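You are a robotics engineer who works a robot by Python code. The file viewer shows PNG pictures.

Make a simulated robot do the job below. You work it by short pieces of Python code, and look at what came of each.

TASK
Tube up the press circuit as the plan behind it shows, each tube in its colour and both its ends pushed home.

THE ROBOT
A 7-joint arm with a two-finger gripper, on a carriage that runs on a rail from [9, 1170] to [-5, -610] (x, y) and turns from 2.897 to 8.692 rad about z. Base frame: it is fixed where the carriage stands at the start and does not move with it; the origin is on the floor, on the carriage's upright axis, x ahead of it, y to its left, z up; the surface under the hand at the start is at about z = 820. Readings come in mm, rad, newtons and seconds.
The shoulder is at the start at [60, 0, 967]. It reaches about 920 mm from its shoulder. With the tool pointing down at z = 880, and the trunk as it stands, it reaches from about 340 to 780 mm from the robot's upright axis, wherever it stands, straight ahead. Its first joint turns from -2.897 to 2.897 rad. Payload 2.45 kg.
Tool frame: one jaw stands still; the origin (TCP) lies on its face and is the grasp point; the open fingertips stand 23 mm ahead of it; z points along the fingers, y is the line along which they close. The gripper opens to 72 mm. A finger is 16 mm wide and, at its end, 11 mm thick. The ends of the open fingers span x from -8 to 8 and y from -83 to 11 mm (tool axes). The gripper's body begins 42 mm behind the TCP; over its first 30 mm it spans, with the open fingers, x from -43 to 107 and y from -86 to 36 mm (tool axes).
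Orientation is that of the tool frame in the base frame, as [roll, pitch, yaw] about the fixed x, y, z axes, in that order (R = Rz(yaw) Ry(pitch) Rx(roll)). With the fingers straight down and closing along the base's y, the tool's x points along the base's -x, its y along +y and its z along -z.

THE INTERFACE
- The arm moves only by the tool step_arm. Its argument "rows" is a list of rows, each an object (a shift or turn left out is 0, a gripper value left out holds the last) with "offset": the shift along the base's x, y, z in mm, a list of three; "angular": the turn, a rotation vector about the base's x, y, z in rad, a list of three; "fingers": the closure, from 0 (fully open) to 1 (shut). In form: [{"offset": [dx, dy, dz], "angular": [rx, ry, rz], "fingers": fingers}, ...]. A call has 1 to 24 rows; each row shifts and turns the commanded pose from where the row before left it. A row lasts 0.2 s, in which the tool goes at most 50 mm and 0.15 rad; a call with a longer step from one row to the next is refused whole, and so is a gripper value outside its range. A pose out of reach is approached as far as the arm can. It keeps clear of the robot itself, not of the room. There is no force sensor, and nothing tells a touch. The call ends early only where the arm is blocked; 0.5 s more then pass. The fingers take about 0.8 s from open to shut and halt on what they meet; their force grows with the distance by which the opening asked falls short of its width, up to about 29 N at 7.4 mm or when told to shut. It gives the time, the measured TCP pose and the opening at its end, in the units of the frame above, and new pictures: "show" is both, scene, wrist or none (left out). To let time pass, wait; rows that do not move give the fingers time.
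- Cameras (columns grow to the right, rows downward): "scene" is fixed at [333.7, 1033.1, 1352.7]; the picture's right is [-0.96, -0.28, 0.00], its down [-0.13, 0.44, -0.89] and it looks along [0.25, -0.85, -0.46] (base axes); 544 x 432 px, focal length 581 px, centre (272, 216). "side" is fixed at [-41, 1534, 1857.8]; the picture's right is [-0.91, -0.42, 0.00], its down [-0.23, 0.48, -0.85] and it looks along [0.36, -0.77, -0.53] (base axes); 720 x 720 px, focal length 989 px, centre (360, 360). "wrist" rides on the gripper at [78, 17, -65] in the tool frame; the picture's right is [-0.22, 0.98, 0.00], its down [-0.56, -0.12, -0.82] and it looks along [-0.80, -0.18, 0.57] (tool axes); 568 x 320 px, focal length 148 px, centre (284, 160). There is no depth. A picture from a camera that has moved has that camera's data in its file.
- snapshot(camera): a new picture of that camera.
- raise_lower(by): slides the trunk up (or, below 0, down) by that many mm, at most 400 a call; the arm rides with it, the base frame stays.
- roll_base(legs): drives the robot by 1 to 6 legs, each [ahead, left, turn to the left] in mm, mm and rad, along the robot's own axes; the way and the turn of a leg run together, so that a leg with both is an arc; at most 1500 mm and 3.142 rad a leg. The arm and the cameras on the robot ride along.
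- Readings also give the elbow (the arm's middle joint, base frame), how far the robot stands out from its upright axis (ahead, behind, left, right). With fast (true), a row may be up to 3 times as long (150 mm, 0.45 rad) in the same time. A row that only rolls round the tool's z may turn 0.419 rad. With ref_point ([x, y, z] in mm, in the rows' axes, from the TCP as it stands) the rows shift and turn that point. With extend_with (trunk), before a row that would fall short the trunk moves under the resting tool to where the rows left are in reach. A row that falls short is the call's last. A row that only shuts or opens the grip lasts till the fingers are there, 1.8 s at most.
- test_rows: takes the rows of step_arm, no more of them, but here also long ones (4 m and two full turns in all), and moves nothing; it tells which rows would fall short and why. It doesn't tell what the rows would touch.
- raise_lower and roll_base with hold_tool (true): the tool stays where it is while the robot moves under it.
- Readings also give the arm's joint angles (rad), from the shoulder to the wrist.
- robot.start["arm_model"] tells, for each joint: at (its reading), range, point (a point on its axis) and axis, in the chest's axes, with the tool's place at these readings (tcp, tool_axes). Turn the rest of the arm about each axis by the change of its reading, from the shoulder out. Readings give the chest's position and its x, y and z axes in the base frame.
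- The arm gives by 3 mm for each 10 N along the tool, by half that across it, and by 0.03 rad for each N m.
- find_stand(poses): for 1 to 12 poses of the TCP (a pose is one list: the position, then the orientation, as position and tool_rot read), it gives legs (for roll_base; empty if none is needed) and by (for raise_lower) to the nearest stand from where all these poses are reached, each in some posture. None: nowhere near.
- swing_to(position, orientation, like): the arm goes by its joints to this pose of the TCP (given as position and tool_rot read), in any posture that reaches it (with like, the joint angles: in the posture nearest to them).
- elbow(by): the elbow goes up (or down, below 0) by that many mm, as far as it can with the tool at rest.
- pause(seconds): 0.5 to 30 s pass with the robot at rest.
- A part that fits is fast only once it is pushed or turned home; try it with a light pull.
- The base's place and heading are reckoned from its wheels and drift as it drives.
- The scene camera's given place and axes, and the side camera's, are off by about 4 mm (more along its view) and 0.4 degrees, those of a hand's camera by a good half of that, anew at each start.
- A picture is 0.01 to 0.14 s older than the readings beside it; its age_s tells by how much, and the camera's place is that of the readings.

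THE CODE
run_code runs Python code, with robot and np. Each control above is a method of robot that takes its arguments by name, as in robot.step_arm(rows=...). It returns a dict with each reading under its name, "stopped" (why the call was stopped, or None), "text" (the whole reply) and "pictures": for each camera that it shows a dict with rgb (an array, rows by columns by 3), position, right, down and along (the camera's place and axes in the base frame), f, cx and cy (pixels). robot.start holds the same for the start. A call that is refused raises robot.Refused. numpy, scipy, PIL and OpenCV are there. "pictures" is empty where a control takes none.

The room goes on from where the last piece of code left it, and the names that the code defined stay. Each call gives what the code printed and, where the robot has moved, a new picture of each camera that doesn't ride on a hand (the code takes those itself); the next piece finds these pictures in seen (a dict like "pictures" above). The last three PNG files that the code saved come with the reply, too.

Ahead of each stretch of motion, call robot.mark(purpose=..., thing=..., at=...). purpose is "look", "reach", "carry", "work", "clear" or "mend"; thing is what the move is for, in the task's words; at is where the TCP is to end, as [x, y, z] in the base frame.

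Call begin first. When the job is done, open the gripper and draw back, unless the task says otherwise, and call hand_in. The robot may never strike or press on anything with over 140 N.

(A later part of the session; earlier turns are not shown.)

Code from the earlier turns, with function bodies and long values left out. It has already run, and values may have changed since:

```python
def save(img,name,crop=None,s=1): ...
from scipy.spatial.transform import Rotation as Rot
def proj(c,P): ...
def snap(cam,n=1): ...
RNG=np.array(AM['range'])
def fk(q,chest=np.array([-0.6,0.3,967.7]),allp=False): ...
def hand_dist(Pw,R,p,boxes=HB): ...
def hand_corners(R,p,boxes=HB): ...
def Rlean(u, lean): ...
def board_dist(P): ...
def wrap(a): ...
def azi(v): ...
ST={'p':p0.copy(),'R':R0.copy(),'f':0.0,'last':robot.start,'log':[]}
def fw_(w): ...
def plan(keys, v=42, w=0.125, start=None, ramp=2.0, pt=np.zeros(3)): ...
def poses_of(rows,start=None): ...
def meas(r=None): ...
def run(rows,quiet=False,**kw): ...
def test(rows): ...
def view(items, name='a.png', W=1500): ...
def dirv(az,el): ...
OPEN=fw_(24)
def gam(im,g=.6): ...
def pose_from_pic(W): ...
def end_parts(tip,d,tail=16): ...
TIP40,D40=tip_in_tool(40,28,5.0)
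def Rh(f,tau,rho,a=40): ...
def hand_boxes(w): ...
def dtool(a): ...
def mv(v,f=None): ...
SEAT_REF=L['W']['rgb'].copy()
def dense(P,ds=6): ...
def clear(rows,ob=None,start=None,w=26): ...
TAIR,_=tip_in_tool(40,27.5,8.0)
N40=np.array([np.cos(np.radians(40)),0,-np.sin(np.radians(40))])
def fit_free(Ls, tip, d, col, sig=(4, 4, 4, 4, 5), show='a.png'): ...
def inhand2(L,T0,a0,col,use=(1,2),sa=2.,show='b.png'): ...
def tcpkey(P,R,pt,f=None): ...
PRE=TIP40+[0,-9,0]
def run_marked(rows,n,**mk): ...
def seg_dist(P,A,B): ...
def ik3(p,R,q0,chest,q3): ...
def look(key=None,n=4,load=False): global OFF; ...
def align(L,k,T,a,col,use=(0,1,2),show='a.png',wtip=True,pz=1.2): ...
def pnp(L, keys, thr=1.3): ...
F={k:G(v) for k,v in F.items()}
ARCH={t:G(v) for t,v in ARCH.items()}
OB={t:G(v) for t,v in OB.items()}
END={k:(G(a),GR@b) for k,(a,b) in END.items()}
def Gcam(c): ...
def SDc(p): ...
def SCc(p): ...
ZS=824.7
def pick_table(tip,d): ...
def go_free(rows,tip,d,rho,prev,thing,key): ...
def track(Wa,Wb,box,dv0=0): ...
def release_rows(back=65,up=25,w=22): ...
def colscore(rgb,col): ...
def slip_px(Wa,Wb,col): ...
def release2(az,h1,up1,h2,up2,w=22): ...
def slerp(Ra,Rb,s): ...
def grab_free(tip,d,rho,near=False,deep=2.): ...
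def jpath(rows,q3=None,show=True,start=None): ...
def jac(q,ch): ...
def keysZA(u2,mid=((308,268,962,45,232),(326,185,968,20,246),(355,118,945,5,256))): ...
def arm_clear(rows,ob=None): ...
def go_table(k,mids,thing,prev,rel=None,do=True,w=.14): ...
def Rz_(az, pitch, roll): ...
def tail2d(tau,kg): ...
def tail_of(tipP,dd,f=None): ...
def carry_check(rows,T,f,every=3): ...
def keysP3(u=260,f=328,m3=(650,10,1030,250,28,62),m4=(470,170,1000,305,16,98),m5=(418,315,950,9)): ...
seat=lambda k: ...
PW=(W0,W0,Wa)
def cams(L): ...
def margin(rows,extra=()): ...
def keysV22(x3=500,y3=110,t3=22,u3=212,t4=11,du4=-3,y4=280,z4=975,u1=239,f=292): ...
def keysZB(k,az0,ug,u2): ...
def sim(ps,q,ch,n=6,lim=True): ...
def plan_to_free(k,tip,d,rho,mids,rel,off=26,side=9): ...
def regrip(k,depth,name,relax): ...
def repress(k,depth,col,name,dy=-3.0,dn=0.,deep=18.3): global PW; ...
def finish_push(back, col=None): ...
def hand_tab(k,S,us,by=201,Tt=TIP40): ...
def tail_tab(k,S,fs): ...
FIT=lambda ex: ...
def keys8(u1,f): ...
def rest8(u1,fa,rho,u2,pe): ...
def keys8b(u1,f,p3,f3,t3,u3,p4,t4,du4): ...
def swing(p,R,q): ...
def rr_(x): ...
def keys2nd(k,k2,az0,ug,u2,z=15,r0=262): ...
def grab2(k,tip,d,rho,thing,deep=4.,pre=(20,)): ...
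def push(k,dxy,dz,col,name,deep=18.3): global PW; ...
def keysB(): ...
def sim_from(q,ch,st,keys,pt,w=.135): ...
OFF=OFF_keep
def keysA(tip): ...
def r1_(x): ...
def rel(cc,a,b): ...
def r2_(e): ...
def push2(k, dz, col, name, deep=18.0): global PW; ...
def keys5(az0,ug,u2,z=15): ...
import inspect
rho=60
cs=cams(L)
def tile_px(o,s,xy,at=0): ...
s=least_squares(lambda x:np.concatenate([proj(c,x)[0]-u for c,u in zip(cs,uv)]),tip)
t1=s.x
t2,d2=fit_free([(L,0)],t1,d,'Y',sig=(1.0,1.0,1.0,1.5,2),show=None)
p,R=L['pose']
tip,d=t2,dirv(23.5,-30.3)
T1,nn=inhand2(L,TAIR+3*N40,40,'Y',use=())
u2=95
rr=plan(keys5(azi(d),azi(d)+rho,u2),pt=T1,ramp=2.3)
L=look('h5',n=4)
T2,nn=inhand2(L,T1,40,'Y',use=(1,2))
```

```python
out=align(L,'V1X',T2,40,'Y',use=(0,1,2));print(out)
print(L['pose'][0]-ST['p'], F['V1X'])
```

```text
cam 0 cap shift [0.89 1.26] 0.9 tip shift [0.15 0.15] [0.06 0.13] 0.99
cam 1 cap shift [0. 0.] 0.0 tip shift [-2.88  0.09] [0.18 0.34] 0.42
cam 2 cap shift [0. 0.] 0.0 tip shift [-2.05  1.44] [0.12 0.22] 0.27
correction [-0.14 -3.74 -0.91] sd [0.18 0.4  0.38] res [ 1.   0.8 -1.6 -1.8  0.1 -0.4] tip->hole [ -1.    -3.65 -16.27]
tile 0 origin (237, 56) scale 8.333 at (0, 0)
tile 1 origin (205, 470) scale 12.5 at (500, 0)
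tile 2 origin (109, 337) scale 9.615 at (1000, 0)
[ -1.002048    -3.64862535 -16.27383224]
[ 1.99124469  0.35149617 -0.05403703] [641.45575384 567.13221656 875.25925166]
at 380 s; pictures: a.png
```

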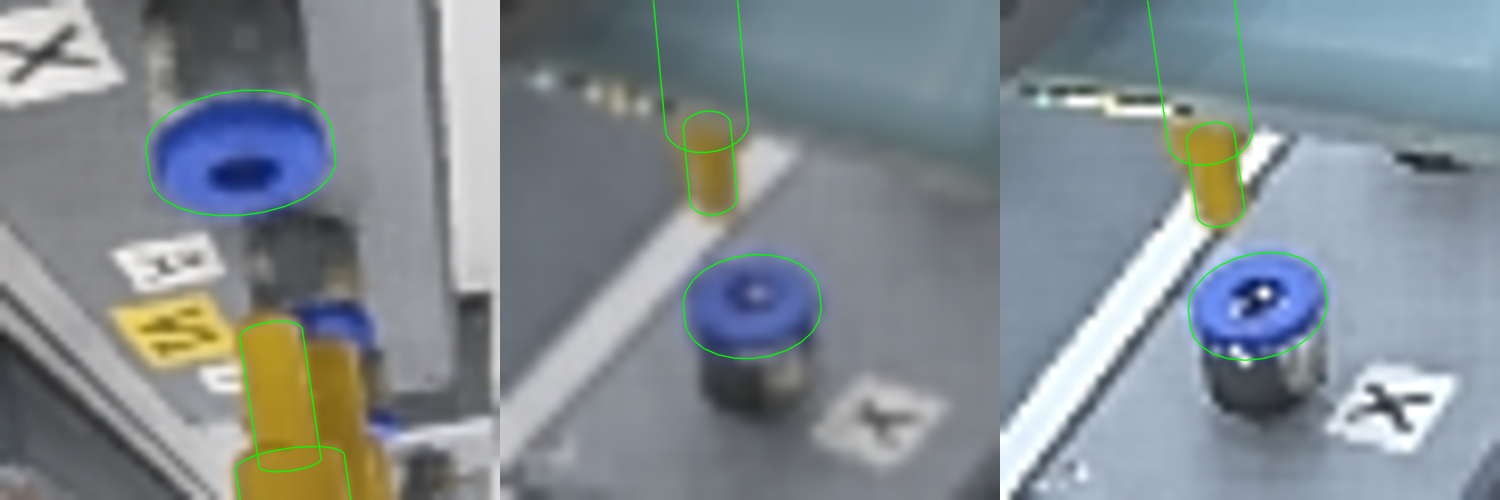

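```python
L=look('h5b',n=8)
out=align(L,'V1X',T2,40,'Y',use=(0,1,2));print(out)
print(L['pose'][0]-ST['p'])
try:
    x=pnp(L,['V1X'],3)
except Exception as e:print(e)
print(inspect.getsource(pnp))
```

```text
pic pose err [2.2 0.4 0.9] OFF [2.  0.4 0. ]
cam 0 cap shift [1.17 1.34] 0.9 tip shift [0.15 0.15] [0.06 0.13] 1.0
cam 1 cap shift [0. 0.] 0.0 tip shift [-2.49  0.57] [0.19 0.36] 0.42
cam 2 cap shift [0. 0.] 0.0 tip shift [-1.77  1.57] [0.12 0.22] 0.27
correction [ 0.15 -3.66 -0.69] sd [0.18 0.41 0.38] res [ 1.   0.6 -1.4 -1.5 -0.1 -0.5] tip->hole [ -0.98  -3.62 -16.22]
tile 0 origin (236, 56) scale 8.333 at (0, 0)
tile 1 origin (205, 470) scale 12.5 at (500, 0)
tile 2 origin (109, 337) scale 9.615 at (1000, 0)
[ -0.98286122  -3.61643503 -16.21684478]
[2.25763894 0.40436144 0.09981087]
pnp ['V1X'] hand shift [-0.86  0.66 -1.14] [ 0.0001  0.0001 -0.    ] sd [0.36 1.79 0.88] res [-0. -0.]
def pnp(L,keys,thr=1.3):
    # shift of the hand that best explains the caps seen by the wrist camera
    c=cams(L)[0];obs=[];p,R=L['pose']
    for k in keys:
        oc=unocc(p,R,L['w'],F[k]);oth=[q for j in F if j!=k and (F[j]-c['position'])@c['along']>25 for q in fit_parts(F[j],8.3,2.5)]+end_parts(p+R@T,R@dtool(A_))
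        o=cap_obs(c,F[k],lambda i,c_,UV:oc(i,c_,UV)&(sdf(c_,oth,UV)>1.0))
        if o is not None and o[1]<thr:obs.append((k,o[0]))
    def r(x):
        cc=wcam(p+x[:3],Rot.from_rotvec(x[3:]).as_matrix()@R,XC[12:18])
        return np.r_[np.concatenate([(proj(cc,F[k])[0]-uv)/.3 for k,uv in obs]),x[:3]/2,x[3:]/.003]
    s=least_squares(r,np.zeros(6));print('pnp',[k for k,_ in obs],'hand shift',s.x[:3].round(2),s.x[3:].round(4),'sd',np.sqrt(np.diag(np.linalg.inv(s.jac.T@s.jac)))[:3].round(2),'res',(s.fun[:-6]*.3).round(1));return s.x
at 380 s; pictures: a.png
```

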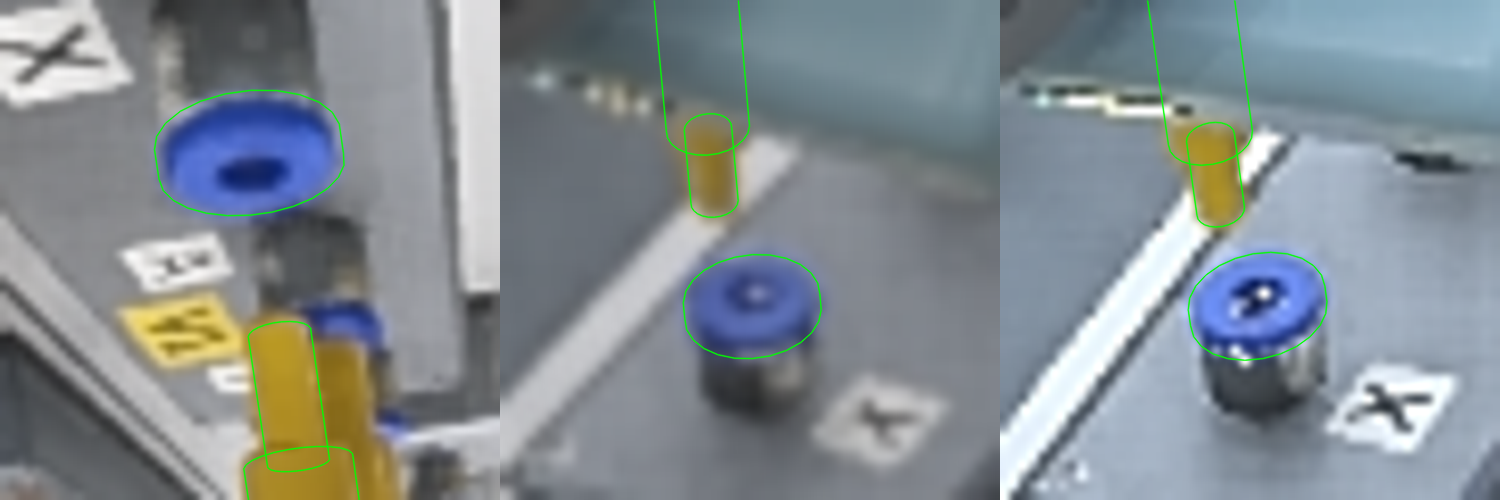

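```python
robot.mark(purpose='carry',thing='yellow tube end to V1.X',at=list(map(float,ST['p']+[-1,-3.6,-12])))
run([mv([-.7,-2.6,-5]),mv([-.3,-1.0,-5]),mv([0,0,-2])])
L=look('h5c',n=8)
out=align(L,'V1X',T2,40,'Y',use=(0,1,2));print(out)
```

```text
t 380.6 pos [643.5 571.  919.1] err [ 0.6 -0.5  0.8] [ 0.    -0.002  0.004] w 8.6 q [-0.87  1.26 -0.92  1.31 -0.1   1.2   1.38] stop None
pic pose err [ 1.5 -0.2 -0. ] OFF [2.  0.4 0.1]
cam 0 cap shift [1.17 1.54] 1.2 tip shift [-0.17  0.09] [0.06 0.12] 0.96
cam 1 cap shift [0. 0.] 0.0 tip shift [-2.16  2.5 ] [0.22 0.4 ] 0.7
cam 2 cap shift [0. 0.] 0.0 tip shift [-1.88  3.64] [0.13 0.25] 0.46
correction [ 0.45 -4.32  0.01] sd [0.18 0.41 0.36] res [ 0.7 -0.2 -0.6 -0.2 -0.9  0.8] tip->hole [ 1.07 -0.3  -3.68]
tile 0 origin (240, 70) scale 8.333 at (0, 0)
tile 1 origin (205, 470) scale 12.5 at (500, 0)
tile 2 origin (109, 337) scale 9.615 at (1000, 0)
[ 1.0725324  -0.30493583 -3.68310776]
at 381 s; pictures: scene, side, a.png
```

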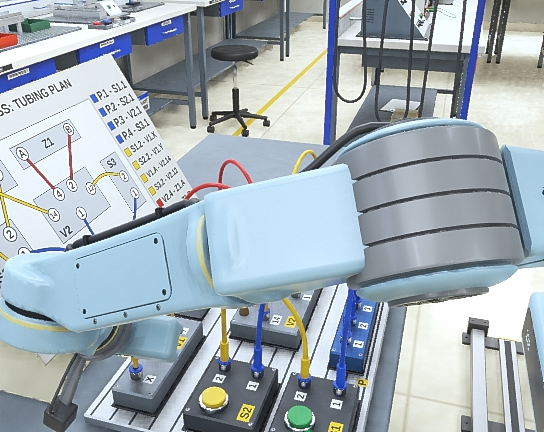

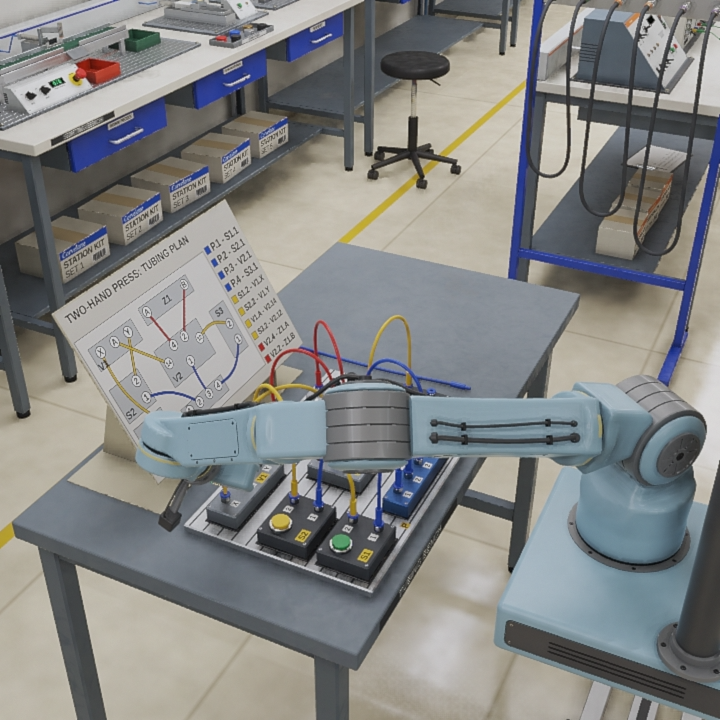

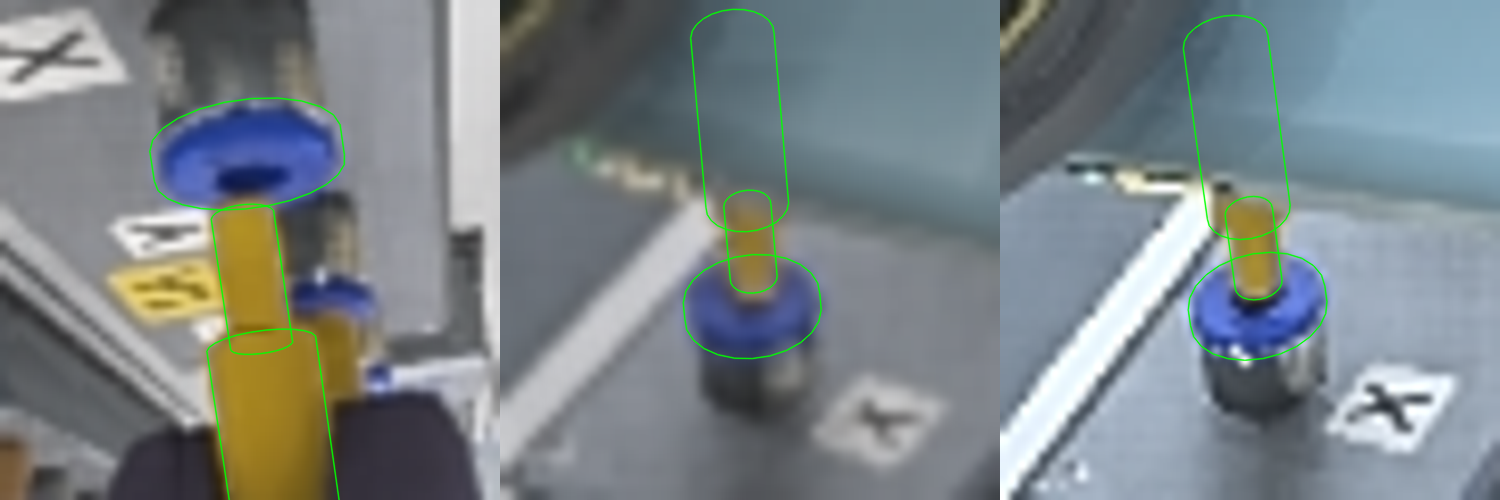

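```python
def push3(k,dxy,dz,col,name,deep=18.3):
    global PW
    z0=(meas()[0][2]+L['pose'][0][2])/2-dz;z0=L['pose'][0][2]-dz;W0=snap('wrist',3)
    robot.mark(purpose='work',thing='push '+name+' home',at=list(map(float,ST['p']+[dxy[0],dxy[1],-dz-10.4])))
    run([mv([dxy[0],dxy[1],-(dz+1)*.3]),mv([0,0,-(dz+1)*.7])]+[mv([0,0,-3])]*2)
    W=snap('wrist');dep=z0-(meas()[0][2]+pose_from_pic(W)[0][2])/2;print('depth after 7 mm:',round(dep,1))
    if dep<1.5:
        save(gam(W['rgb'])[70:155,240:310],'b.png',s=8);raise RuntimeError('did not enter')
    r=robot.step_arm(rows=[mv([0,0,-(deep-7)/4])]*4);ST['last']=r;ST['p']=ST['p']-[0,0,deep-7]
    Wa=snap('wrist',3);d1=z0-(meas()[0][2]+pose_from_pic(Wa)[0][2])/2;sp=slip_px(W0,Wa,col);print('pressed: depth',round(d1,1),'give',round(deep-d1,1),'slip px',round(sp,1),r['stopped'],r['width'])
    PW=(W0,W,Wa)
    if r['stopped']:print(r['text']);raise RuntimeError('stopped')
    if sp>3.2 or deep-d1<5:
        save(np.hstack([gam(x)[85:155,250:300] for x in(SEAT_REF,W0['rgb'],W['rgb'],Wa['rgb'])]),'b.png',s=7);raise RuntimeError('slipped or little force; still pressing')
    finish_push(deep-10.7-(sp/1.35 if sp>.8 else 0),col)
push3('V1X',(.9,-.2),3.8,'Y','the yellow tube in V1.X')
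```

```text
t 381.7 pos [645.1 572.2 911.2] err [1.3 0.9 3.7] [-0.002 -0.003  0.002] w 8.6 q [-0.87  1.27 -0.92  1.3  -0.09  1.2   1.39] stop None
depth after 7 mm: 4.0
pressed: depth 9.7 give 8.6 slip px 0.5 None 8.6
creep px 0.5 w 8.6
t 384.0 pos [645.6 572.2 905. ] err [ 1.8  0.9 -1.3] [ 0.001 -0.     0.002] w 8.6 q [-0.87  1.28 -0.92  1.3  -0.09  1.19  1.39] stop None
pulled: collar moved px (array([ 0.06, -0.12]), 0.971)
at 384 s; pictures: scene, side, b.png
```

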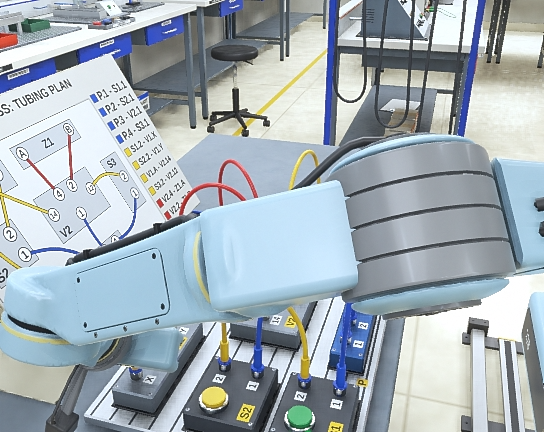

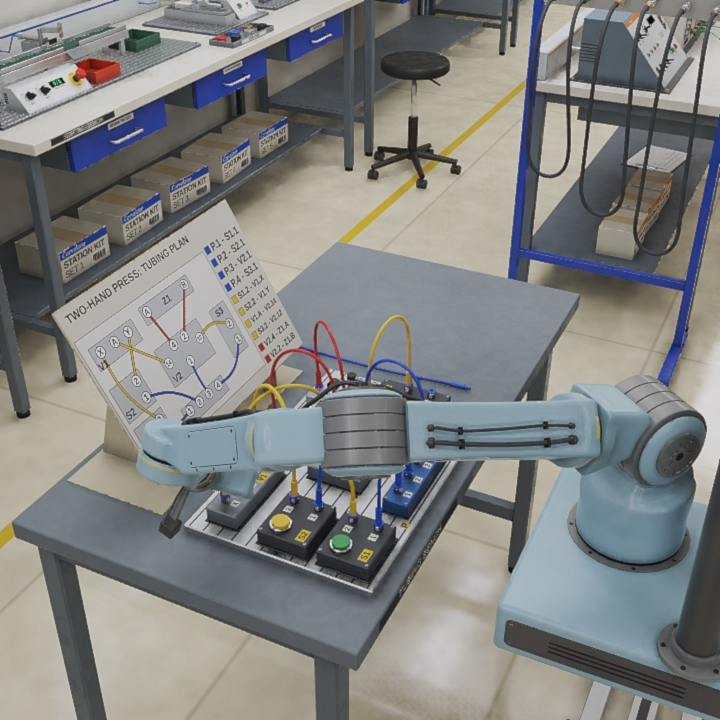

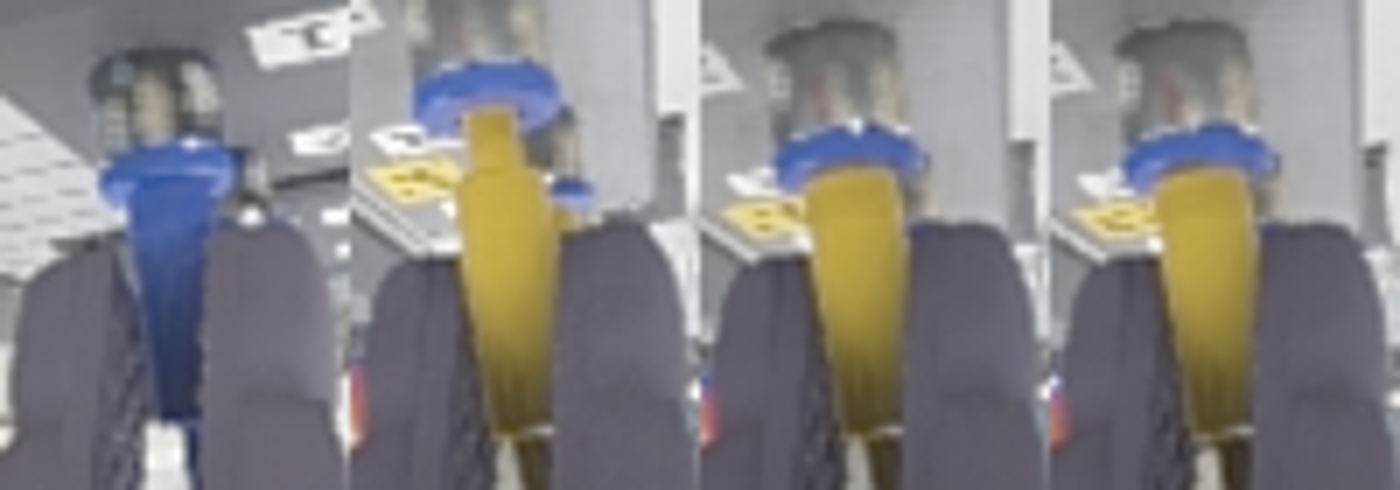

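```python
OB[5]=dense(ARCH[5]);OB.pop('tail',None)
L=look('e5',n=8,load=True)
print(END['B4n'],{k:v for k,v in END.items() if k.startswith('B4')},ZS)
tip,d=END['B4n']
view([(c,tip-20*d,h,end_parts(tip,d)) for c,h in zip(cams(L)[1:],(35,35))])
print({k:F[k].round() for k in F})
for k in OB:print(k,OB[k][:,2].max().round(),OB[k][np.argmax(OB[k][:,2])].round())
```

```text
pic pose err [ 2.1  0.7 -1.8] OFF [2.  0.4 0.1]
(array([427.63523567,  58.09340156, 824.58156237]), array([-0.99949823, -0.03167464,  0.        ])) {'B4n': (array([427.63523567,  58.09340156, 824.58156237]), array([-0.99949823, -0.03167464,  0.        ]))} 824.7
tile 0 origin (425, 350) scale 10.0 at (0, 0)
tile 1 origin (325, 196) scale 10.0 at (700, 0)
{'P1': array([412., 432., 875.]), 'P2': array([412., 392., 875.]), 'P3': array([412., 352., 875.]), 'P4': array([411., 313., 875.]), 'S11': array([403., 524., 875.]), 'S12': array([445., 524., 875.]), 'S21': array([503., 524., 875.]), 'S22': array([545., 524., 875.]), 'V1X': array([641., 567., 875.]), 'V1A': array([641., 519., 875.]), 'V1Y': array([641., 471., 875.]), 'ZA': array([651., 391., 875.]), 'ZB': array([650., 241., 875.]), 'V214': array([529., 413., 875.]), 'V24': array([554., 371., 875.]), 'V22': array([554., 327., 875.]), 'V212': array([528., 285., 875.]), 'V21': array([500., 349., 875.]), 'S32': array([507., 169., 875.]), 'S31': array([463., 169., 875.])}
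1 1039.0 [ 400.  479. 1039.]
7 1027.0 [ 584.  465. 1027.]
6 1037.0 [ 595.  497. 1037.]
2 1025.0 [ 459.  459. 1025.]
9 1039.0 [ 604.  382. 1039.]
3 1040.0 [ 458.  351. 1040.]
10 1033.0 [ 603.  283. 1033.]
8 1035.0 [ 518.  229. 1035.]
5 1010.0 [ 545.  546. 1010.]
at 384 s; pictures: a.png
```

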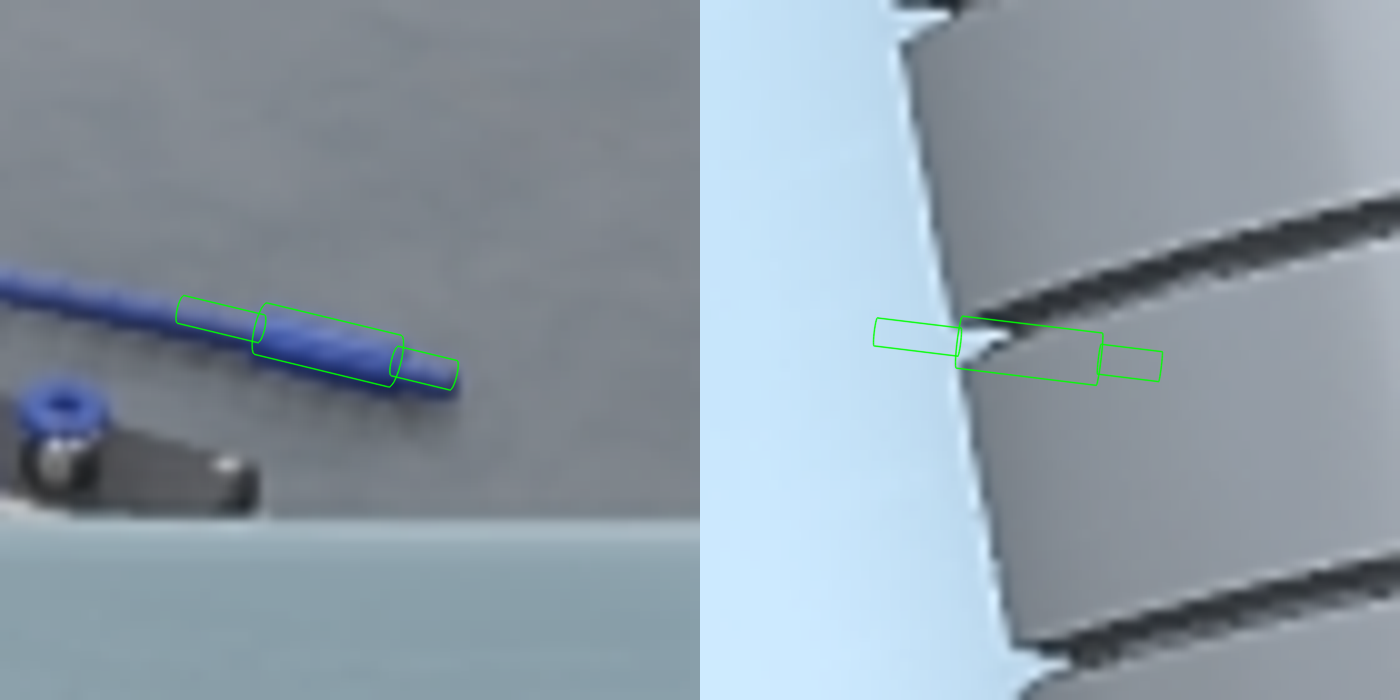

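```python
END['B4n']=(np.array([427.,61.,824.6]),dirv(181.3,0))
tip,d=END['B4n'];Rg=Rlean(azi(d),-50);R0=ST['R']
print(Rot.from_matrix(Rg@R0.T).as_rotvec(degrees=True))
mids=[(np.array([615,560,1085.]),slerp(R0,Rg,.2)),(np.array([520,330,1100.]),slerp(R0,Rg,.55)),(np.array([455,130,1030.]),slerp(R0,Rg,.85))]
rows=go_table('B4n',mids,'x','y',rel=(90,26,14,15,80),do=False)
mg,o=margin(rows)
for i,(p,R) in enumerate(poses_of(rows)):print(i,p.round(),o[i].round(2))
```

```text
[64.92144404 72.48328376 66.54918631]
23 rows; clearance {1: (135, 9), 7: (41, 8), 6: (28, 7), 2: (88, 0), 9: (49, 10), 3: (51, 12), 10: (73, 12), 8: (33, 18), 5: (3, 0), 'board': 72, 'zmin': 850}
forearm clearance {1: (182, 26), 7: (86, 2), 6: (105, 0), 2: (142, 1), 9: (126, 14), 3: (109, 26), 10: (90, 26), 8: (21, 26), 5: (39, 0)} q end [ 0.36  1.25 -0.44  1.18 -0.64  1.76 -1.19] limit margin [1.95 0.78 1.61 0.89 2.22 1.1  1.6 ] elbow z min 1183.0 max step 0.17
test: every row is in reach
0 [644. 571. 904.] [  -0.88    1.28   -0.92    1.31   -0.08    1.18    1.4  1185.41]
1 [644. 571. 904.] [  -0.88    1.28   -0.92    1.31   -0.08    1.18    1.4  1185.41]
2 [647. 572. 904.] [  -0.87    1.28   -0.92    1.3    -0.09    1.19    1.39 1183.52]
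3 [646. 581. 907.] [  -0.88    1.28   -0.92    1.28   -0.1     1.22    1.39 1183.79]
4 [645. 602. 927.] [  -0.9     1.26   -0.93    1.24   -0.13    1.3     1.38 1191.85]
5 [645. 611. 967.] [  -0.91    1.21   -0.95    1.22   -0.18    1.38    1.34 1212.73]
6 [ 643.  609. 1007.] [  -0.91    1.14   -0.96    1.22   -0.22    1.44    1.26 1239.73]
7 [ 635.  596. 1044.] [  -0.9     1.03   -0.93    1.28   -0.24    1.44    1.13 1279.08]
8 [ 625.  579. 1071.] [  -0.86    0.93   -0.89    1.32   -0.26    1.45    0.98 1312.49]
9 [ 614.  558. 1085.] [  -0.82    0.85   -0.84    1.38   -0.26    1.46    0.84 1338.68]
10 [ 599.  527. 1090.] [  -0.76    0.77   -0.8     1.46   -0.25    1.43    0.69 1361.5 ]
11 [ 583.  490. 1094.] [  -0.68    0.71   -0.76    1.54   -0.25    1.41    0.54 1380.69]
12 [ 567.  452. 1097.] [  -0.6     0.66   -0.72    1.6    -0.26    1.41    0.4  1394.47]
13 [ 552.  415. 1098.] [  -0.51    0.62   -0.7     1.64   -0.27    1.42    0.24 1403.86]
14 [ 537.  377. 1099.] [  -0.42    0.6    -0.67    1.67   -0.29    1.44    0.09 1409.3 ]
15 [ 523.  338. 1100.] [  -0.32    0.59   -0.65    1.67   -0.32    1.49   -0.08 1410.82]
16 [ 509.  300. 1098.] [  -0.22    0.6    -0.63    1.67   -0.36    1.54   -0.26 1408.13]
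17 [ 495.  263. 1091.] [  -0.12    0.62   -0.61    1.65   -0.4     1.58   -0.42 1401.7 ]
18 [ 481.  226. 1081.] [  -0.02    0.66   -0.59    1.63   -0.44    1.62   -0.58 1391.49]
19 [ 469.  190. 1067.] [   0.07    0.71   -0.57    1.6    -0.48    1.65   -0.72 1377.04]
20 [ 459.  155. 1049.] [   0.16    0.78   -0.55    1.55   -0.53    1.68   -0.87 1357.06]
21 [ 455.  124. 1023.] [   0.23    0.87   -0.52    1.48   -0.58    1.72   -1.   1328.07]
22 [455. 103. 988.] [   0.28    0.96   -0.49    1.41   -0.61    1.73   -1.08 1294.53]
23 [457.  89. 950.] [   0.32    1.06   -0.47    1.34   -0.62    1.74   -1.13 1259.51]
24 [460.  80. 911.] [   0.34    1.16   -0.45    1.27   -0.63    1.74   -1.16 1222.55]
25 [464.  76. 881.] [   0.36    1.23   -0.44    1.2    -0.64    1.76   -1.18 1193.41]
26 [465.  76. 870.] [   0.36    1.25   -0.44    1.18   -0.64    1.76   -1.19 1183.39]
at 384 s; pictures: scene, side
```

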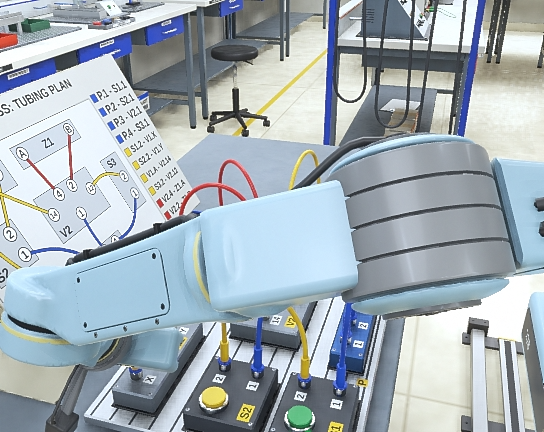

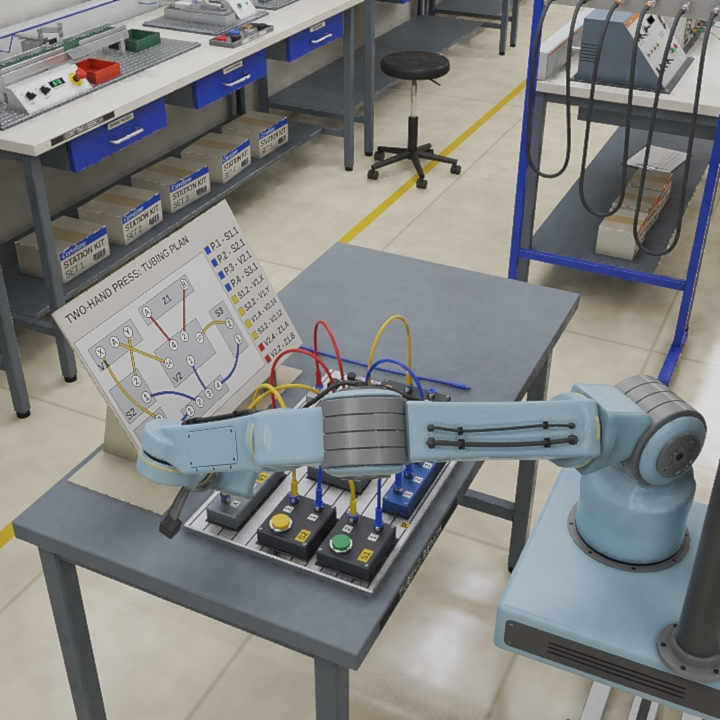

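```python
import copy
def simseq(rows,q0=None,start=None,ch=None,n=4):
    ch=np.array(ST['last']['chest position']) if ch is None else ch
    st=start or (ST['p'],ST['R']);ps=[st[:2]]+poses_of(rows,start[:2] if start else None)
    o=sim(ps,np.array(ST['last']['joint angles']) if q0 is None else q0,ch,n=n);return ps[1:],o
def armd(q,ch,ob=None):
    ob=OB if ob is None else ob;pts=fk(q,ch,True)[2]
    return {k:int(min(seg_dist(P,pts[5],pts[4]).min(),seg_dist(P,pts[4],pts[3]).min(),seg_dist(P,pts[5],pts[6]).min()+8)-53) for k,P in ob.items()}
ch=np.array(ST['last']['chest position'])
r2=rows+[mv([0,-10,-15]),mv([0,0,-15])]
ps,o=simseq(r2);print(ps[-1][0],o[-1].round(2),armd(o[-1,:7],ch));print(np.array(fk(o[-1,:7],ch,True)[2]).round())
# where arch 8 really is
view([(cams(L)[1],OB[8].mean(0)+[0,0,20],90,[]),(cams(L)[2],OB[8].mean(0)+[0,0,20],90,[])])
from PIL import Image,ImageDraw
im=Image.fromarray(L['S']['rgb'].astype(np.uint8)).crop((220,290,500,460)).resize((1400,850),Image.BICUBIC);dr=ImageDraw.Draw(im)
for k,P in OB.items():
    uv=(proj(cams(L)[1],P)+.5-[220,290])*5
    for u in uv[::2]:dr.ellipse([u[0]-1.5,u[1]-1.5,u[0]+1.5,u[1]+1.5],fill=(0,255,0))
im.save('a.png')
```

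```text
[465.18883656  65.52182884 840.4637917 ] [   0.39    1.32   -0.43    1.11   -0.63    1.76   -1.18 1155.49] {1: 172, 7: 197, 6: 255, 2: 163, 9: 151, 3: 94, 10: 88, 8: 5, 5: 268}
[[  65.  428.  922.]
 [  65.  428. 1090.]
 [ 174.  384. 1120.]
 [ 432.  262. 1155.]
 [ 507.  197. 1108.]
 [ 604.   69.  957.]
 [ 551.   67.  912.]]
tile 0 origin (301, 255) scale 3.889 at (0, 0)
tile 1 origin (216, 93) scale 3.889 at (700, 0)
at 384 s; pictures: a.png
```

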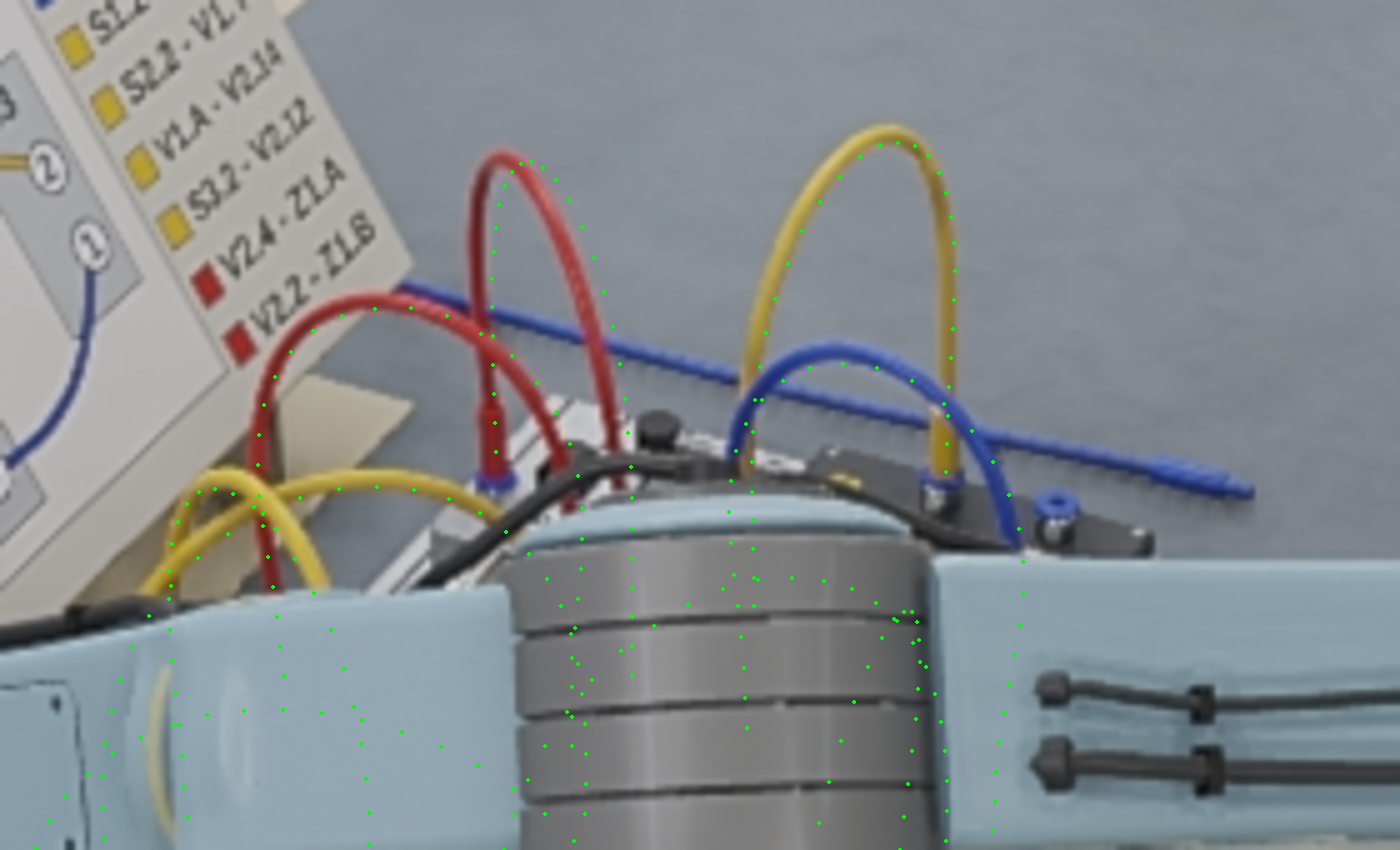

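```python
TT_=np.array([12.9,-4.55,42.1])
def carry4(tip,f0,u,f):
    f=wrap(f);rho=wrap(u-180-f)
    return [(tip+[0,0,35],Rh(f0,86,0)),(np.array([425,75,985.]),Rh(f0-18,48,20)),(np.array([412,170,1010.]),Rh(f0+(f-f0)*.65,24,rho*.55)),(np.array([406,270,965.]),Rh(f0+(f-f0)*.95,11,rho*.9)),(F['P4']+[-2,-6,45],Rh(f,3.5,rho)),(F['P4']+[0,0,13]-OFF,Rlean(u,40.4))]
pg=tip-Rg@TT_
for q3 in(-.43,-.2,0,.3,.6,.9):
    q=ik3(pg,Rg,np.array([.39+(q3+.43)*.6,1.3,q3,1.1,-.63,1.76,-1.18]),ch,q3)
    print('q3',q3,q.round(2),np.linalg.norm(fk(q,ch)[0]-pg).round(2),'arm',min(armd(q,ch).values()),'elbow',fk(q,ch,True)[2][3].round())
    for u in(225,235):
        rr=plan(carry4(tip,1.3,u,280),pt=TT_,start=(pg,Rg,1))+[mv([0,0,-12])]*2
        ps,o=simseq(rr,q,(pg,Rg));mg=np.minimum(o[:,:7]-RNG[:,0],RNG[:,1]-o[:,:7]).min(0)
        print('   u',u,len(rr),o[-1,:7].round(2),'margin',mg.round(2),'arm',min(min(armd(x[:7],ch).values()) for x in o),'maxstep',abs(np.diff(o[:,:7],axis=0)).max().round(2))
```

```text
q3 -0.43 [ 0.38  1.32 -0.43  1.11 -0.63  1.77 -1.18] 0.0 arm 6 elbow [ 432.  263. 1155.]
   u 225 23 [ 1.53  1.14  1.06  2.46  1.34 -0.26 -2.84] margin [1.33 0.76 1.51 0.1  1.4  1.11 0.03] arm 13 maxstep 0.44
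   u 235 24 [ 1.17  0.83  0.57  2.39  1.12  0.36 -3.  ] margin [1.69 0.76 2.   0.17 1.74 1.11 0.  ] arm 13 maxstep 0.17
q3 -0.2 [ 0.49  1.29 -0.2   1.11 -0.85  1.8  -1.07] 0.0 arm 18 elbow [ 415.  233. 1166.]
   u 225 23 [ 1.46  1.04  0.95  2.46  0.9  -0.11 -2.46] margin [1.4  0.8  1.61 0.1  1.95 1.08 0.53] arm 25 maxstep 0.24
   u 235 24 [ 1.34  0.93  0.78  2.39  0.64  0.17 -2.45] margin [1.43 0.8  1.77 0.17 2.02 1.08 0.56] arm 25 maxstep 0.18
q3 0 [ 0.58  1.28 -0.    1.11 -1.04  1.86 -0.99] 0.0 arm 27 elbow [ 399.  207. 1169.]
   u 225 23 [ 1.42  1.    0.89  2.46  0.22 -0.07 -1.79] margin [1.2  0.81 1.51 0.1  1.83 1.02 1.22] arm 33 maxstep 0.16
   u 235 24 [ 1.39  0.98  0.86  2.39  0.07  0.13 -1.87] margin [1.22 0.81 1.53 0.17 1.83 1.02 1.12] arm 33 maxstep 0.15
q3 0.3 [ 0.73  1.3   0.3   1.11 -1.35  1.99 -0.91] 0.0 arm 38 elbow [ 372.  170. 1162.]
   u 225 23 [ 1.38  0.96  0.84  2.46 -0.64 -0.09 -0.91] margin [1.05 0.78 1.24 0.1  1.52 0.89 2.03] arm 43 maxstep 0.18
   u 235 24 [ 1.46  1.06  0.96  2.39 -0.77  0.18 -1.06] margin [1.06 0.78 1.22 0.17 1.52 0.89 1.85] arm 43 maxstep 0.15
q3 0.6 [ 0.86  1.36  0.6   1.11 -1.69  2.18 -0.9 ] 0.0 arm 46 elbow [ 345.  137. 1142.]
   u 225 23 [ 1.67  1.49  1.34  2.46 -1.91  0.76 -0.19] margin [1.02 0.57 0.88 0.1  0.96 0.69 2.11] arm 50 maxstep 0.18
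   u 235 24 [ 1.67  1.54  1.38  2.39 -1.69  0.86 -0.57] margin [1.03 0.52 0.87 0.17 1.18 0.69 2.11] arm 50 maxstep 0.13
q3 0.9 [ 0.97  1.47  0.9   1.11 -2.12  2.46 -1.  ] 0.0 arm 50 elbow [ 320.  110. 1109.]
   u 225 23 [ 1.69  2.06  1.72  2.46 -2.19  1.59 -0.57] margin [1.17 0.   0.43 0.1  0.67 0.4  2.02] arm 54 maxstep 0.13
   u 235 24 [ 1.67  2.06  1.74  2.39 -2.07  1.63 -0.8 ] margin [1.19 0.   0.43 0.17 0.75 0.4  2.02] arm 54 maxstep 0.13
at 384 s; pictures: none, as the robot has not moved
```

```python
rws,st,keys=release2(90,26,14,12,70)
Ra=slerp(R0,Rg,.12);keys+=[(np.array([635,590,1085.]),Ra)]
rowsA=rws+plan(keys,start=st,w=.14);clear(rowsA[4:],start=poses_of(rowsA[:4])[-1],w=24);arm_clear(rowsA);print(test(rowsA))
ps,o=simseq(rowsA);qa=o[-1,:7]
for pb in([462,85,1000.],[462,100,1030.],[462,110,1060.]):
    pb=np.array(pb);Rb=slerp(R0,Rg,.97)
    qb=ik3(pb,Rb,np.array([.55,1.,.1,1.3,-1.1,1.9,-.9]),ch,.1)
    bx=hand_boxes(24);res=[]
    for s_ in np.linspace(0,1,21):
        q=qa+(qb-qa)*s_;p,R=fk(q,ch)[:2]
        res.append((*p.round(),min(hand_dist(P,R,p,bx).min()-3 for P in OB.values()),min(armd(q,ch).values()),board_dist(hand_corners(R,p,bx)).min()))
    res=np.array(res);print(pb,qb.round(2),'min hand/arm/board',res[:,3:].min(0).round());print(res[::4].round())
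    rowsB=plan([tcpkey(tip+[0,0,30]-OFF,Rg,PRE,OPEN)],start=(pb,Rb,fw_(22)))
    ps2,o2=simseq(rowsB+[mv([0,-10,-15]),mv([0,0,-15])],qb,(pb,Rb));print('  end',o2[-1,:7].round(2),min(armd(o2[-1,:7],ch).values()));clear(rowsB,start=(pb,Rb))
```

```text
6 rows; clearance {1: (167, 0), 7: (46, 0), 6: (65, 0), 2: (88, 0), 9: (173, 0), 3: (238, 0), 10: (241, 0), 8: (287, 0), 5: (3, 0), 'board': 72, 'zmin': 889}
forearm clearance {1: (191, 1), 7: (86, 2), 6: (105, 0), 2: (142, 1), 9: (206, 0), 3: (276, 0), 10: (283, 1), 8: (328, 1), 5: (39, 0)} q end [-0.86  0.95 -0.91  1.24 -0.29  1.54  0.98] limit margin [1.95 0.78 1.61 1.19 2.57 1.32 1.6 ] elbow z min 1184.0 max step 0.12
test: every row is in reach
every row is in reach
[ 462.   85. 1000.] [ 0.62  0.96  0.1   1.29 -1.17  2.04 -1.04] min hand/arm/board [-8. 13. 96.]
[[ 635.  590. 1085.   66.  162.  169.]
 [ 637.  467. 1048.   11.   80.  134.]
 [ 615.  355. 1022.    6.   43.  107.]
 [ 577.  254. 1006.   -8.   21.   97.]
 [ 525.  164.  999.   -5.   54.  122.]
 [ 462.   85. 1000.   53.   76.  178.]]
  end [ 0.64  1.28  0.12  1.11 -1.15  1.89 -0.95] 32
6 rows; clearance {1: (313, 3), 7: (286, 4), 6: (338, 3), 2: (284, 3), 9: (238, 2), 3: (219, 3), 10: (110, 5), 8: (44, 5), 5: (404, 3), 'board': 105, 'zmin': 849}
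[ 462.  100. 1030.] [ 0.6   0.9   0.1   1.32 -1.18  2.09 -1.07] min hand/arm/board [ -8.  29. 108.]
[[ 635.  590. 1085.   66.  162.  169.]
 [ 634.  469. 1053.   11.   83.  139.]
 [ 611.  360. 1033.    4.   52.  116.]
 [ 573.  262. 1023.    5.   36.  109.]
 [ 523.  176. 1022.   -6.   61.  137.]
 [ 462.  100. 1030.   53.   82.  193.]]
  end [ 0.64  1.29  0.12  1.11 -1.16  1.89 -0.95] 32
6 rows; clearance {1: (305, 1), 7: (282, 2), 6: (332, 2), 2: (279, 2), 9: (228, 1), 3: (212, 0), 10: (109, 4), 8: (40, 2), 5: (398, 0), 'board': 105, 'zmin': 849}
[ 462.  110. 1060.] [ 0.59  0.84  0.1   1.32 -1.21  2.16 -1.12] min hand/arm/board [ -6.  47. 117.]
[[ 635.  590. 1085.   66.  162.  169.]
 [ 632.  471. 1058.   12.   88.  143.]
 [ 609.  364. 1044.    3.   62.  124.]
 [ 571.  268. 1041.   13.   53.  120.]
 [ 521.  184. 1046.   -1.   74.  150.]
 [ 462.  110. 1060.   65.   98.  208.]]
  end [ 0.65  1.29  0.13  1.11 -1.17  1.9  -0.94] 32
7 rows; clearance {1: (302, 2), 7: (279, 3), 6: (328, 2), 2: (276, 3), 9: (223, 1), 3: (206, 0), 10: (108, 4), 8: (37, 3), 5: (393, 1), 'board': 105, 'zmin': 849}
at 384 s; pictures: scene, side
```

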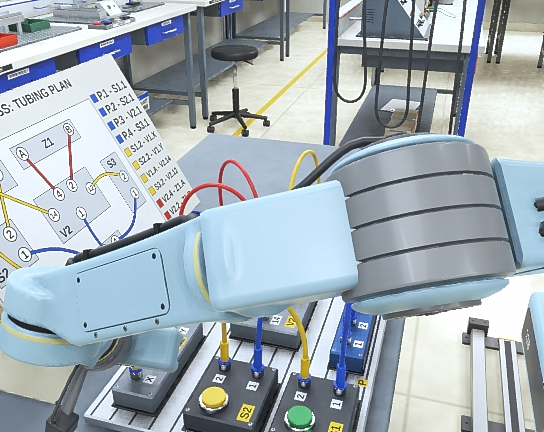

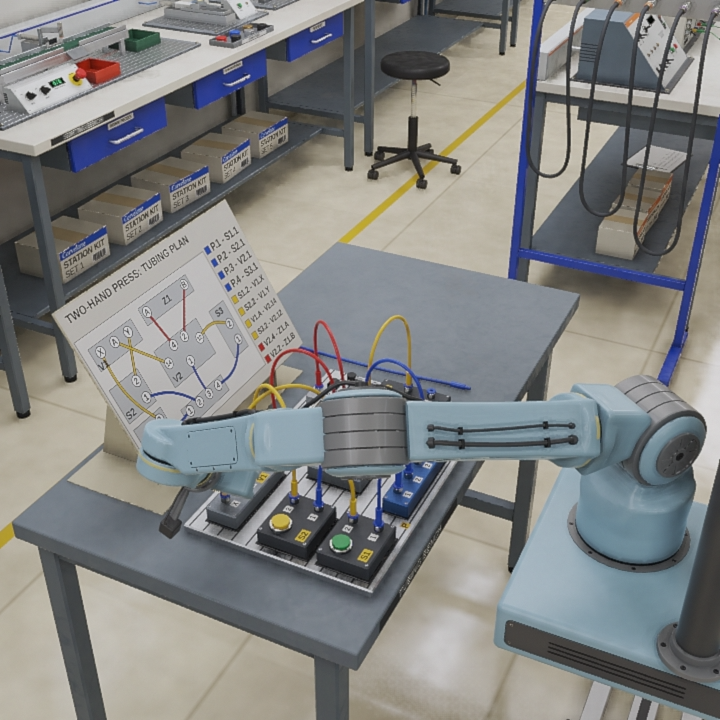

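```python
for pa,sa,pb in(([615,555,1125.],.2,[462,110,1095.]),([590,500,1120.],.3,[462,105,1085.]),([560,430,1115.],.4,[462,105,1075.])):
    rws,st,keys=release2(90,26,14,12,70)
    keys+=[(np.array([632,585,1075.]),slerp(R0,Rg,.1)),(np.array(pa),slerp(R0,Rg,sa))]
    rowsA=rws+plan(keys,start=st,w=.14);clear(rowsA[4:],start=poses_of(rowsA[:4])[-1],w=24)
    ps,o=simseq(rowsA);qa=o[-1,:7]
    pb=np.array(pb);Rb=slerp(R0,Rg,.93)
    qb=ik3(pb,Rb,np.array([.55,1.,.1,1.3,-1.1,1.9,-.9]),ch,.1)
    bx=hand_boxes(24);res=[]
    for s_ in np.linspace(0,1,21):
        q=qa+(qb-qa)*s_;p,R=fk(q,ch)[:2]
        res.append((*p.round(),min(hand_dist(P,R,p,bx).min()-3 for P in OB.values()),min(armd(q,ch).values()),board_dist(hand_corners(R,p,bx)).min()))
    res=np.array(res);print(pa,pb,qa.round(2),qb.round(2),'min hand/arm/board',res[:,3:].min(0).round(),'zmin',res[:,2].min())
    rowsB=plan([tcpkey(tip+[0,0,30]-OFF,Rg,PRE,OPEN)],start=(pb,Rb,fw_(22)))
    ps2,o2=simseq(rowsB+[mv([0,-10,-15]),mv([0,0,-15])],qb,(pb,Rb));print('  end',o2[-1,:7].round(2),min(armd(o2[-1,:7],ch).values()));clear(rowsB,start=(pb,Rb))
```

```text
8 rows; clearance {1: (167, 0), 7: (45, 0), 6: (61, 5), 2: (87, 0), 9: (162, 7), 3: (216, 7), 10: (234, 7), 8: (276, 7), 5: (3, 0), 'board': 72, 'zmin': 888}
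[615, 555, 1125.0] [ 462.  110. 1095.] [-0.82  0.81 -0.87  1.32 -0.32  1.56  0.79] [ 0.6   0.78  0.1   1.31 -1.21  2.19 -1.1 ] min hand/arm/board [ 23.  90. 158.] zmin 1082.0
  end [ 0.65  1.29  0.13  1.11 -1.17  1.9  -0.94] 32
8 rows; clearance {1: (305, 3), 7: (282, 5), 6: (333, 4), 2: (278, 4), 9: (230, 3), 3: (212, 2), 10: (109, 6), 8: (40, 4), 5: (398, 4), 'board': 105, 'zmin': 849}
9 rows; clearance {1: (164, 8), 7: (45, 0), 6: (54, 8), 2: (87, 0), 9: (116, 8), 3: (159, 8), 10: (181, 8), 8: (220, 8), 5: (3, 0), 'board': 72, 'zmin': 889}
[590, 500, 1120.0] [ 462.  105. 1085.] [-0.72  0.71 -0.8   1.48 -0.29  1.48  0.58] [ 0.6   0.8   0.1   1.31 -1.2   2.17 -1.09] min hand/arm/board [ 17.  90. 175.] zmin 1080.0
  end [ 0.65  1.29  0.13  1.11 -1.17  1.9  -0.94] 32
8 rows; clearance {1: (307, 3), 7: (283, 5), 6: (335, 4), 2: (280, 4), 9: (232, 3), 3: (214, 4), 10: (110, 6), 8: (42, 4), 5: (400, 4), 'board': 105, 'zmin': 849}
11 rows; clearance {1: (145, 10), 7: (45, 0), 6: (44, 7), 2: (87, 0), 9: (71, 10), 3: (98, 10), 10: (126, 10), 8: (154, 10), 5: (3, 0), 'board': 72, 'zmin': 888}
[560, 430, 1115.0] [ 462.  105. 1075.] [-0.57  0.62 -0.74  1.6  -0.29  1.45  0.32] [ 0.6   0.81  0.1   1.32 -1.18  2.14 -1.06] min hand/arm/board [ 14.  92. 192.] zmin 1075.0
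  end [ 0.65  1.29  0.12  1.11 -1.16  1.89 -0.95] 32
7 rows; clearance {1: (306, 2), 7: (283, 4), 6: (334, 3), 2: (279, 3), 9: (231, 2), 3: (214, 3), 10: (110, 5), 8: (41, 3), 5: (399, 3), 'board': 105, 'zmin': 849}
at 384 s; pictures: none, as the robot has not moved
```

```python
pa,sa,pb=np.array([590,500,1135.]),.28,np.array([450,95,1108.])
rws,st,keys=release2(90,26,14,12,70)
keys+=[(np.array([632,585,1080.]),slerp(R0,Rg,.1)),(pa,slerp(R0,Rg,sa))]
rowsA=rws+plan(keys,start=st,w=.14);clear(rowsA[4:],start=poses_of(rowsA[:4])[-1],w=24)
ps,o=simseq(rowsA);qa=o[-1,:7];Rb=slerp(R0,Rg,.93)
qb=ik3(pb,Rb,np.array([.55,1.,.1,1.3,-1.1,1.9,-.9]),ch,.12)
res=[]
for s_ in np.linspace(0,1,31):
    q=qa+(qb-qa)*s_;p,R=fk(q,ch)[:2]
    res.append((*p.round(),min(hand_dist(P,R,p,bx).min()-3 for P in OB.values()),min(armd(q,ch).values()),board_dist(hand_corners(R,p,bx)).min()))
res=np.array(res);mc=res[:,3:].min(0);print(mc)
assert mc.min()>33 and 'every' in test(rowsA)
robot.mark(purpose='clear',thing='yellow tube end in V1.X',at=list(map(float,keys[1][0])))
run_marked(rowsA,7,purpose='reach',thing='last blue tube (P.4 to S3.1)',at=list(map(float,tip-Rg@TIP40)))
swing(pb,Rb,qb)
rowsB=plan([tcpkey(tip+[0,0,30]-OFF,Rg,PRE,OPEN)]);clear(rowsB);arm_clear(rowsB)
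assert abs(ST['last']['joint angles'][2]-.12)<.25 and 'every' in test(rowsB)
run(rowsB)
L=look('t4',n=3)
view([(c,tip-20*d,h,end_parts(tip,d)) for c,h in zip(cams(L),(45,25,25))])
```

```text
9 rows; clearance {1: (167, 0), 7: (45, 0), 6: (62, 5), 2: (87, 0), 9: (126, 8), 3: (168, 8), 10: (190, 8), 8: (227, 8), 5: (3, 0), 'board': 72, 'zmin': 889}
[ 35.17561595 108.         186.61904316]
test: every row is in reach
t 387.7 pos [ 592.4  501.8 1134.4] err [ 2.4  1.8 -0.6] [0.004 0.003 0.003] w 21.3 q [-0.72  0.7  -0.81  1.45 -0.32  1.51  0.6 ] stop None
swing None 392.1 [0.616, 0.766, 0.068, 1.302, -1.216, 2.199, -1.154] [-0.1 -0.1 -0.7] [-0.003 -0.002  0.001]
8 rows; clearance {1: (312, 4), 7: (285, 6), 6: (338, 6), 2: (283, 5), 9: (237, 4), 3: (218, 5), 10: (110, 7), 8: (44, 7), 5: (403, 5), 'board': 105, 'zmin': 849}
forearm clearance {1: (248, 7), 7: (265, 7), 6: (326, 7), 2: (241, 7), 9: (212, 7), 3: (170, 7), 10: (116, 7), 8: (41, 7), 5: (353, 7)} q end [ 0.64  1.22  0.13  1.17 -1.16  1.91 -0.95] limit margin [2.22 0.84 2.44 1.13 1.65 0.68 1.86] elbow z min 1196.0 max step 0.08
test: every row is in reach
t 394.1 pos [466.9  74.7 870.6] err [ 1.7 -0.8  0.2] [0.002 0.    0.001] w 23.7 q [ 0.63  1.22  0.1   1.16 -1.14  1.91 -0.96] stop None
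pic pose err [-0.5  0.2 -0. ] OFF [1.9 0.2 0.2]
tile 0 origin (228, 84) scale 5.556 at (0, 0)
tile 1 origin (435, 361) scale 10.0 at (500, 0)
tile 2 origin (336, 207) scale 10.0 at (1000, 0)
at 394 s; pictures: scene, side, a.png
```

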